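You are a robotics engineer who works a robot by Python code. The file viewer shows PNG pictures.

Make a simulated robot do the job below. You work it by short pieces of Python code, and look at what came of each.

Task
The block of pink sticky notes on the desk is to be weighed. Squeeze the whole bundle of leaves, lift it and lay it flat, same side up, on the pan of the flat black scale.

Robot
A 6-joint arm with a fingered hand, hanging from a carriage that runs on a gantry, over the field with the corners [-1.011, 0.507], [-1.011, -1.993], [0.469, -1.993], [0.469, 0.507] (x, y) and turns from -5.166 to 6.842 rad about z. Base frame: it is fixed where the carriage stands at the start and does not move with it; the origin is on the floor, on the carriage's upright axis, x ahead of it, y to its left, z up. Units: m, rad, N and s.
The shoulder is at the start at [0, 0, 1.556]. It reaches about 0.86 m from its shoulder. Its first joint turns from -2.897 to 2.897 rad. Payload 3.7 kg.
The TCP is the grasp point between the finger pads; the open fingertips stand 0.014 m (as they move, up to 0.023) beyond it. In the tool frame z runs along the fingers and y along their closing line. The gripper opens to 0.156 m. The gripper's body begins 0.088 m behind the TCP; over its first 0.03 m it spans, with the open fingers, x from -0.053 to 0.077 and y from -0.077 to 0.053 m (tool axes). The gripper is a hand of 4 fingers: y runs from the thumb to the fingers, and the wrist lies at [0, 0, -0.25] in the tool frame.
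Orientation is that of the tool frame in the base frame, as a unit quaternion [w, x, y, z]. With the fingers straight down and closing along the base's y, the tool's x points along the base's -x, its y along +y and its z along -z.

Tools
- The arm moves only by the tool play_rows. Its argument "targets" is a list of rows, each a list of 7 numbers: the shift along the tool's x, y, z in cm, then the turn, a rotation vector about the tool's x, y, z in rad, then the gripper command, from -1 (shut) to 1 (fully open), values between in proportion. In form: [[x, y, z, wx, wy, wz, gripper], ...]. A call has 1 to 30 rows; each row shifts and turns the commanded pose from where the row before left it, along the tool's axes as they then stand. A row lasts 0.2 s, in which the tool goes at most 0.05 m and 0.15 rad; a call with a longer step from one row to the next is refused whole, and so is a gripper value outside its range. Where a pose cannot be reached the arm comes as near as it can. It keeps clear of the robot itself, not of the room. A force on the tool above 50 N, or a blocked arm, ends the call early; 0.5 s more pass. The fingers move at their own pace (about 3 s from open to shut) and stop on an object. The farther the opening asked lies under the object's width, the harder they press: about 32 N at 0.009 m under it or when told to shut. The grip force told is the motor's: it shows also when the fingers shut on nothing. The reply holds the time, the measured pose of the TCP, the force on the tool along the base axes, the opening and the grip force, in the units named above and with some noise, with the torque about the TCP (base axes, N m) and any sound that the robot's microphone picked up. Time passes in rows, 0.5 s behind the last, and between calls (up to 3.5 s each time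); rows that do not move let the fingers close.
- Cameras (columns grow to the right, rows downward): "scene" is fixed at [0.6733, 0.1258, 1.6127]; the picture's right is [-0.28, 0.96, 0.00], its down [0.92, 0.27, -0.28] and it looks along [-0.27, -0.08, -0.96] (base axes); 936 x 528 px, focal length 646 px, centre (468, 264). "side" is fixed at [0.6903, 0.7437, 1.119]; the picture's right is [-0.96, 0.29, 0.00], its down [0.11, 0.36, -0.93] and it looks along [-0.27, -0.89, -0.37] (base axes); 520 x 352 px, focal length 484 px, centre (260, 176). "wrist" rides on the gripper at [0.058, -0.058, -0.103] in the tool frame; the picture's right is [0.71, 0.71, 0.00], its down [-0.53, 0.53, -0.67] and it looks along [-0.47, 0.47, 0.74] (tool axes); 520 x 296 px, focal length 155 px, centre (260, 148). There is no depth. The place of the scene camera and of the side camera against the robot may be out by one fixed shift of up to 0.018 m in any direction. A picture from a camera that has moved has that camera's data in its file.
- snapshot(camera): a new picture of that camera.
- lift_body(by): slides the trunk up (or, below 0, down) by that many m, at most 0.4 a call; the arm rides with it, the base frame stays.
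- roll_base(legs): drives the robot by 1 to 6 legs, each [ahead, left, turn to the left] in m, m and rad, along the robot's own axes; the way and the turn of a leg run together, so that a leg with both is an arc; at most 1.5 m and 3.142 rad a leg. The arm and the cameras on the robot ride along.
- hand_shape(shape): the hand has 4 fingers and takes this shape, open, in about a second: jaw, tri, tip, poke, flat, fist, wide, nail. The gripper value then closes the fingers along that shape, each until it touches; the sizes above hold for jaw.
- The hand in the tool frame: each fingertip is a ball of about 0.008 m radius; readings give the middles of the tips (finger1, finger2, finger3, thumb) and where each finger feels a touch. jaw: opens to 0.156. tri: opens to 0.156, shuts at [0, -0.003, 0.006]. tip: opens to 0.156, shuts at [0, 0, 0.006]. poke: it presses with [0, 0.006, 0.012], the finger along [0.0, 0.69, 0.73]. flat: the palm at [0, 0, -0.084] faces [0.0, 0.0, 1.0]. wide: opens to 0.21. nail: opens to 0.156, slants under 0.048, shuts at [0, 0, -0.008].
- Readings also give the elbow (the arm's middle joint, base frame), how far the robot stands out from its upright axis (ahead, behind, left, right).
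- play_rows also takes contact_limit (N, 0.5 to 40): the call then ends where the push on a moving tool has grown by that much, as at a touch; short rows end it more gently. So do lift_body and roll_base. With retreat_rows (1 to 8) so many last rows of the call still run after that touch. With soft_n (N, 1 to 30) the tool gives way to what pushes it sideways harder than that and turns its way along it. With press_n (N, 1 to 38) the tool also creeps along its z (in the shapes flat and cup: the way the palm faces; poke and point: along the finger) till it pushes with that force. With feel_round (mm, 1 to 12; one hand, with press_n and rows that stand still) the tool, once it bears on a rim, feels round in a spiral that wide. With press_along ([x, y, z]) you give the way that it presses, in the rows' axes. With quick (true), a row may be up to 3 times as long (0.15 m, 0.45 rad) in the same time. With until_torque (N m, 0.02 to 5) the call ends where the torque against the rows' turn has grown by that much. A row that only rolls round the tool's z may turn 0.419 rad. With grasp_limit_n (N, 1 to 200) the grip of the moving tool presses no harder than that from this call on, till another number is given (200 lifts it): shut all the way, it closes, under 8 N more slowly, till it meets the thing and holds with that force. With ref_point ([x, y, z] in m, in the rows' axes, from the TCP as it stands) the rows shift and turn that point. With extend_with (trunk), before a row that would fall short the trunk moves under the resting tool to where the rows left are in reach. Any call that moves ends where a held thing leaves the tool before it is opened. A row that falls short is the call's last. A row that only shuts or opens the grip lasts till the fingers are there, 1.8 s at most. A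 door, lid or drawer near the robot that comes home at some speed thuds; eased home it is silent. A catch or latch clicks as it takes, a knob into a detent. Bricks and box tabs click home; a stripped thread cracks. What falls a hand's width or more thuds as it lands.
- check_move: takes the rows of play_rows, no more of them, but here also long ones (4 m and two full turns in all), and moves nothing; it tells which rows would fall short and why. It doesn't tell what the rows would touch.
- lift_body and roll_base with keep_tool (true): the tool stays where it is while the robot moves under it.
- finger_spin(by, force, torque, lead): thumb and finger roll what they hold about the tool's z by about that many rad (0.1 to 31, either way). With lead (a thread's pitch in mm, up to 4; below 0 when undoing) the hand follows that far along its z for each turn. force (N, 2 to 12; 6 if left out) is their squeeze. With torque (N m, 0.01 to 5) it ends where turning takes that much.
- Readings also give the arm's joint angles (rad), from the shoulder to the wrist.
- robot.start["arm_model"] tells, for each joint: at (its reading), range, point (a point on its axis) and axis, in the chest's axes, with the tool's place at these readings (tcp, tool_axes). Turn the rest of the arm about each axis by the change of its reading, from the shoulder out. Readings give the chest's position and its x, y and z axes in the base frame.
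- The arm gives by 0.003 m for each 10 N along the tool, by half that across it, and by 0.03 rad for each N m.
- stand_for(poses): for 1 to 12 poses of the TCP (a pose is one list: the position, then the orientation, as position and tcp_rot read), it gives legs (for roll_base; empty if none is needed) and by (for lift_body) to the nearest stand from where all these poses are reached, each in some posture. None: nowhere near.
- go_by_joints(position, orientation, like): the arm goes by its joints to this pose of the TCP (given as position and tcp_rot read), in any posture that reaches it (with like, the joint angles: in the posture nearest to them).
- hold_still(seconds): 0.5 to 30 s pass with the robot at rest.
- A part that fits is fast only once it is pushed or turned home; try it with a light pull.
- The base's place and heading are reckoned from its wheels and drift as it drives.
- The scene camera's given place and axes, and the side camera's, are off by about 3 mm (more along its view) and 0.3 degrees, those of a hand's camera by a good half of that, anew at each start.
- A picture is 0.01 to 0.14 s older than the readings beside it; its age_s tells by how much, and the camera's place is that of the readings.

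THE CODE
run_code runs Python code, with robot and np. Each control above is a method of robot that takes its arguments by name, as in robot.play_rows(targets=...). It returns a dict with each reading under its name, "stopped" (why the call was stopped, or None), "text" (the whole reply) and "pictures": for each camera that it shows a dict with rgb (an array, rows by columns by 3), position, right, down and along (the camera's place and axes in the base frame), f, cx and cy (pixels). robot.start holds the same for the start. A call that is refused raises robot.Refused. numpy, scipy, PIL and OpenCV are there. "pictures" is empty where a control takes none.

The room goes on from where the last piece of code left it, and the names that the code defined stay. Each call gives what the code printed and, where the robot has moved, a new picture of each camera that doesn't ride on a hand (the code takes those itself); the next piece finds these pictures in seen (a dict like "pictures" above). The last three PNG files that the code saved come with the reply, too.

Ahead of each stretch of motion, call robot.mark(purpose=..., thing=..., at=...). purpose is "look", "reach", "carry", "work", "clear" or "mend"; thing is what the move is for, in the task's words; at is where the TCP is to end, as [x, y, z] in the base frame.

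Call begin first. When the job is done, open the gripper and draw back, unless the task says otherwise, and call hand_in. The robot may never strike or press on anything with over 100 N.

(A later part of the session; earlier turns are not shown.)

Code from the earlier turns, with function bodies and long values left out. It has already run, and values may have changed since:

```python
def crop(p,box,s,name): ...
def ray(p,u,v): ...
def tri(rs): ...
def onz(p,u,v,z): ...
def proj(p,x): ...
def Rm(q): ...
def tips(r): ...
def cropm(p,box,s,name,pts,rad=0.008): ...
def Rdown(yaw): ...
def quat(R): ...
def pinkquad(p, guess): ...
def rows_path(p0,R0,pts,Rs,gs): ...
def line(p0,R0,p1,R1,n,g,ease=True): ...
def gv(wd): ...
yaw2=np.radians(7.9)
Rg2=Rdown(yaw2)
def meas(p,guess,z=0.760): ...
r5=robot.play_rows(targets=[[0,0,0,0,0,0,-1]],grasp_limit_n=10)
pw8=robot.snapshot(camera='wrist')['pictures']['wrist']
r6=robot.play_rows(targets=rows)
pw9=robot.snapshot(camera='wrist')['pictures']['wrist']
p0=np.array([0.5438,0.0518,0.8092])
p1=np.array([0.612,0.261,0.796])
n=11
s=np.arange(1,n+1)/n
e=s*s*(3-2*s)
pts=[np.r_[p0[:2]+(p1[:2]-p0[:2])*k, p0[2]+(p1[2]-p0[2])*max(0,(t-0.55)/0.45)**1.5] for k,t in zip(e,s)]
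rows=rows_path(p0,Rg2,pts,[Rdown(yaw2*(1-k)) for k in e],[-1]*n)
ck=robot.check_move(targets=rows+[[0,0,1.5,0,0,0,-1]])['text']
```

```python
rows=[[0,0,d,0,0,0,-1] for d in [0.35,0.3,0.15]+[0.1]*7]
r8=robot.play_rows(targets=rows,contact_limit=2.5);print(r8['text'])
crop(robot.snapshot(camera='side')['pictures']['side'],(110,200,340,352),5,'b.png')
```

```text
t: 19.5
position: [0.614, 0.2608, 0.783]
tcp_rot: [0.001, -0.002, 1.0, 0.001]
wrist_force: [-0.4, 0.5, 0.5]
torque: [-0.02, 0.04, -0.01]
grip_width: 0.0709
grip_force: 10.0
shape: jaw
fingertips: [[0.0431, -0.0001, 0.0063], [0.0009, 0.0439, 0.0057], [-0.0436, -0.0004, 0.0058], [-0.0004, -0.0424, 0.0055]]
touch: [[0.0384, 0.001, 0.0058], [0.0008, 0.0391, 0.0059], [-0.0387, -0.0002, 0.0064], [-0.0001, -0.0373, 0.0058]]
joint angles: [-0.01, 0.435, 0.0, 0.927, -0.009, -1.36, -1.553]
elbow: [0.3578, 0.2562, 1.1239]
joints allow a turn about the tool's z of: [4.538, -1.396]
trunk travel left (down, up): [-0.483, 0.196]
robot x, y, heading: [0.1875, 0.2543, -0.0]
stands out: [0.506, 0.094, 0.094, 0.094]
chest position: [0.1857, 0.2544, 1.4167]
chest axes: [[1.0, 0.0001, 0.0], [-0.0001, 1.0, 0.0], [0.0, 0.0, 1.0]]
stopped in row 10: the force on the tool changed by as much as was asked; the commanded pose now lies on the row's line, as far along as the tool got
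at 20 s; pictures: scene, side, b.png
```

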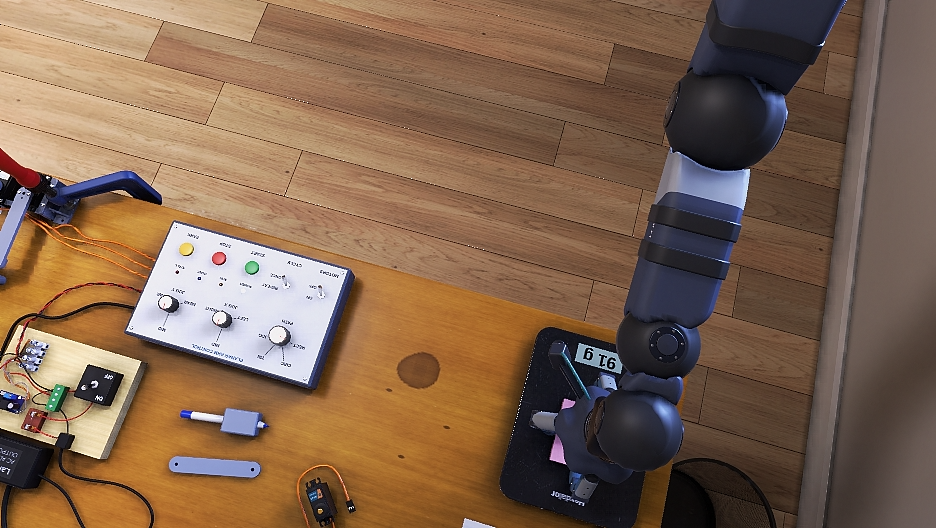

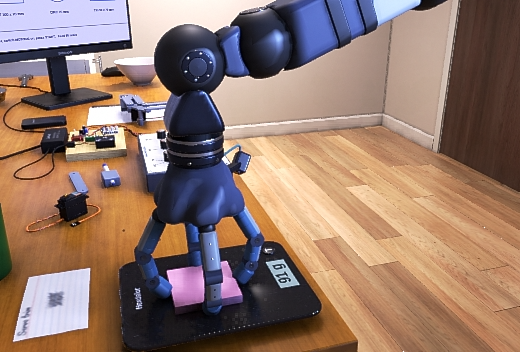

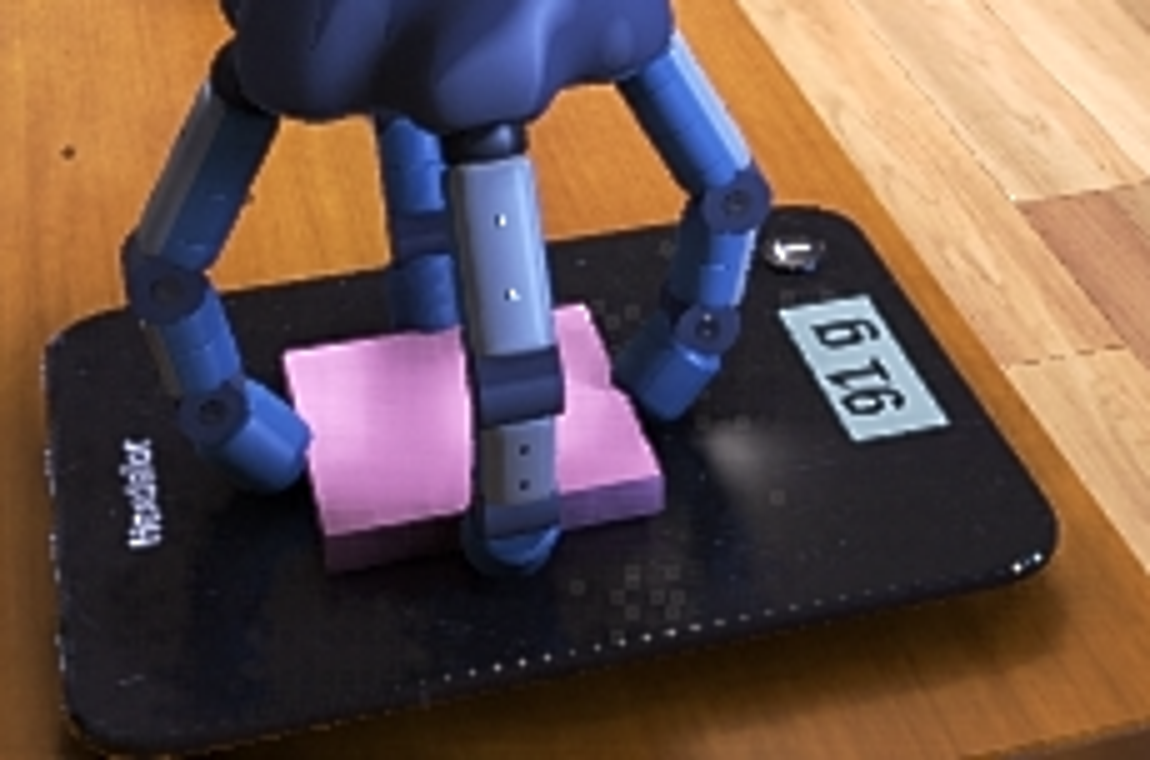

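```python
robot.mark(purpose="clear",thing="block of pink sticky notes",at=[0.55,0.22,0.92])
p0=np.array([0.613,0.261,0.783]);R0=Rdown(0)
pts=[p0,p0+[0,0,0.006],p0+[0,0,0.022],p0+[-0.004,-0.003,0.048],p0+[-0.017,-0.011,0.078],p0+[-0.036,-0.023,0.106],p0+[-0.054,-0.035,0.127],np.array([0.55,0.22,0.92])]
rows=rows_path(p0,R0,pts,[R0]*len(pts),[gv(0.098)]*3+[1]*5)
rows[0][:6]=[0]*6
r9=robot.play_rows(targets=rows);print(r9['text'])
crop(robot.snapshot(camera='side')['pictures']['side'],(110,200,340,352),5,'b.png')
crop(robot.snapshot(camera='scene')['pictures']['scene'],(480,310,720,528),4,'a.png')
```

```text
t: 22.7
position: [0.5496, 0.2205, 0.9209]
tcp_rot: [0.002, -0.002, 1.0, 0.001]
wrist_force: [-0.2, -0.5, -0.1]
torque: [-0.02, 0.0, 0.01]
grip_width: 0.1564
grip_force: 0.1
shape: jaw
fingertips: [[0.0864, -0.0001, 0.006], [0.0003, 0.086, 0.0064], [-0.0865, 0.0002, 0.0058], [-0.0001, -0.0861, 0.0059]]
joint angles: [0.096, 0.22, 0.0, 1.777, 0.007, -1.993, -1.676]
elbow: [0.2955, 0.2427, 1.095]
joints allow a turn about the tool's z of: [4.712, -1.222]
trunk travel left (down, up): [-0.483, 0.196]
robot x, y, heading: [0.1875, 0.2543, -0.0]
stands out: [0.46, 0.094, 0.094, 0.13]
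chest position: [0.1857, 0.2545, 1.4167]
chest axes: [[1.0, 0.0002, 0.0], [-0.0002, 1.0, 0.0], [0.0, 0.0, 1.0]]
at 23 s; pictures: scene, side, b.png, a.png
```

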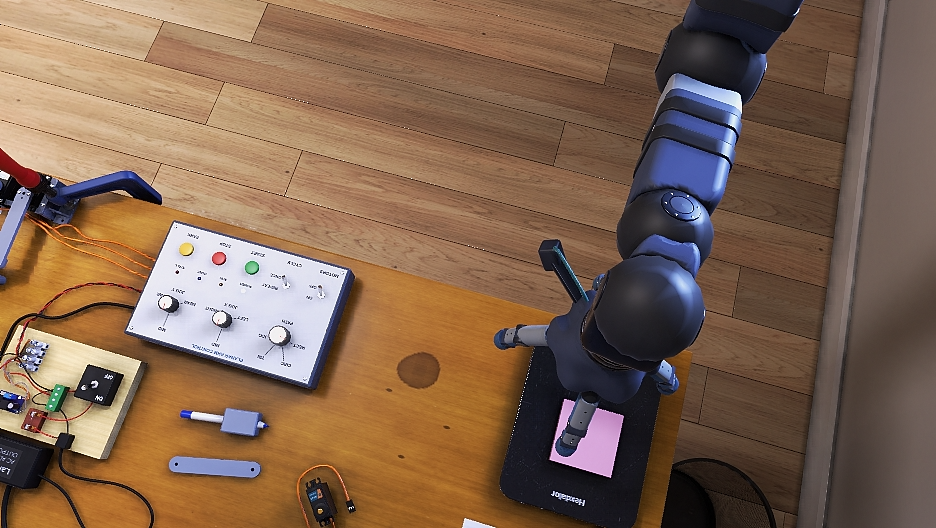

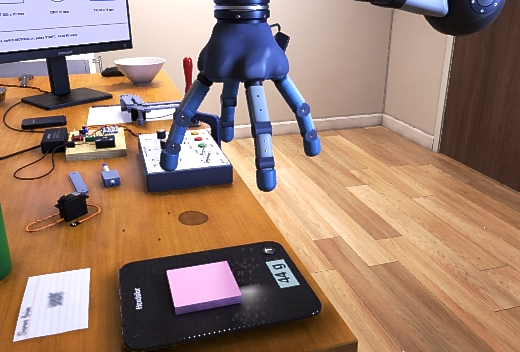

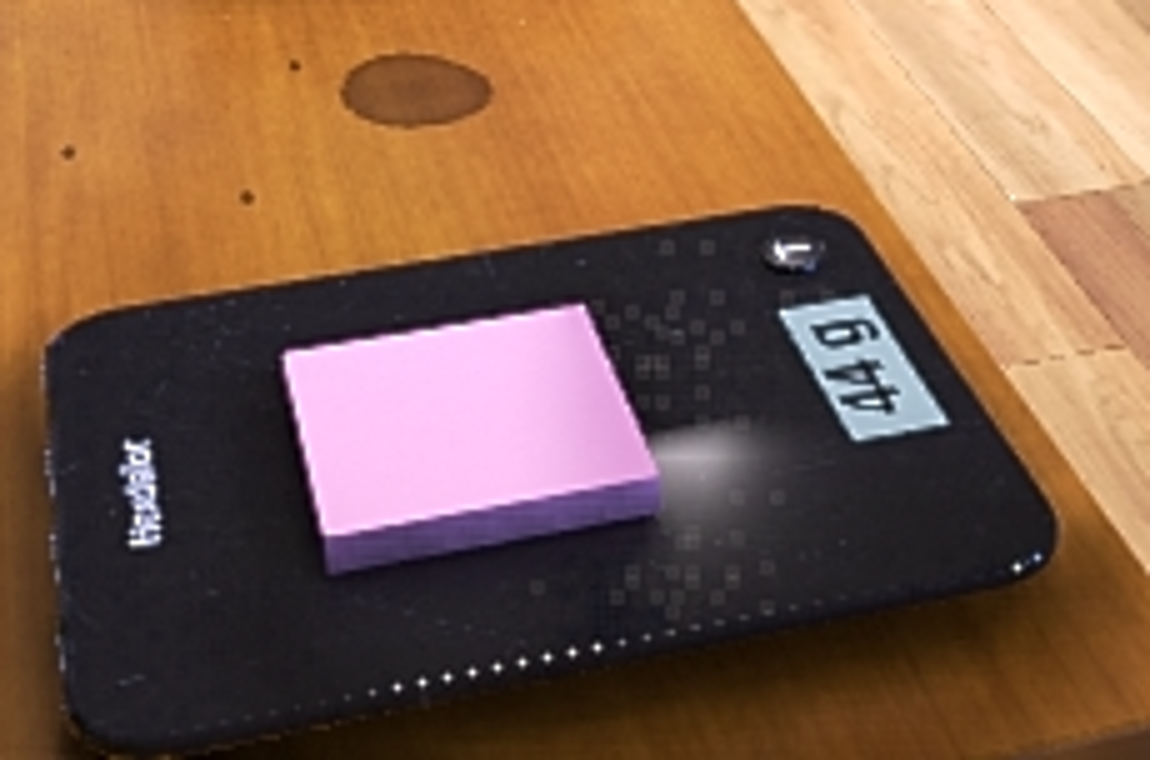

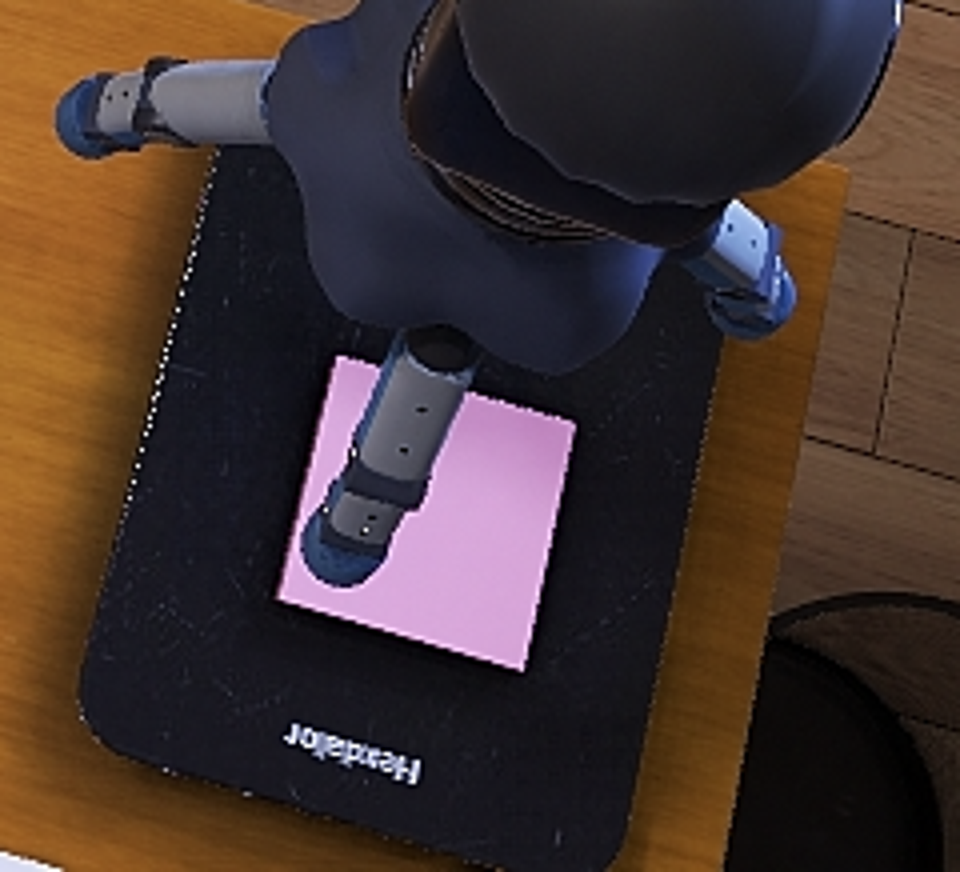

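Request:
hand_in()

```text
Handed in.
```

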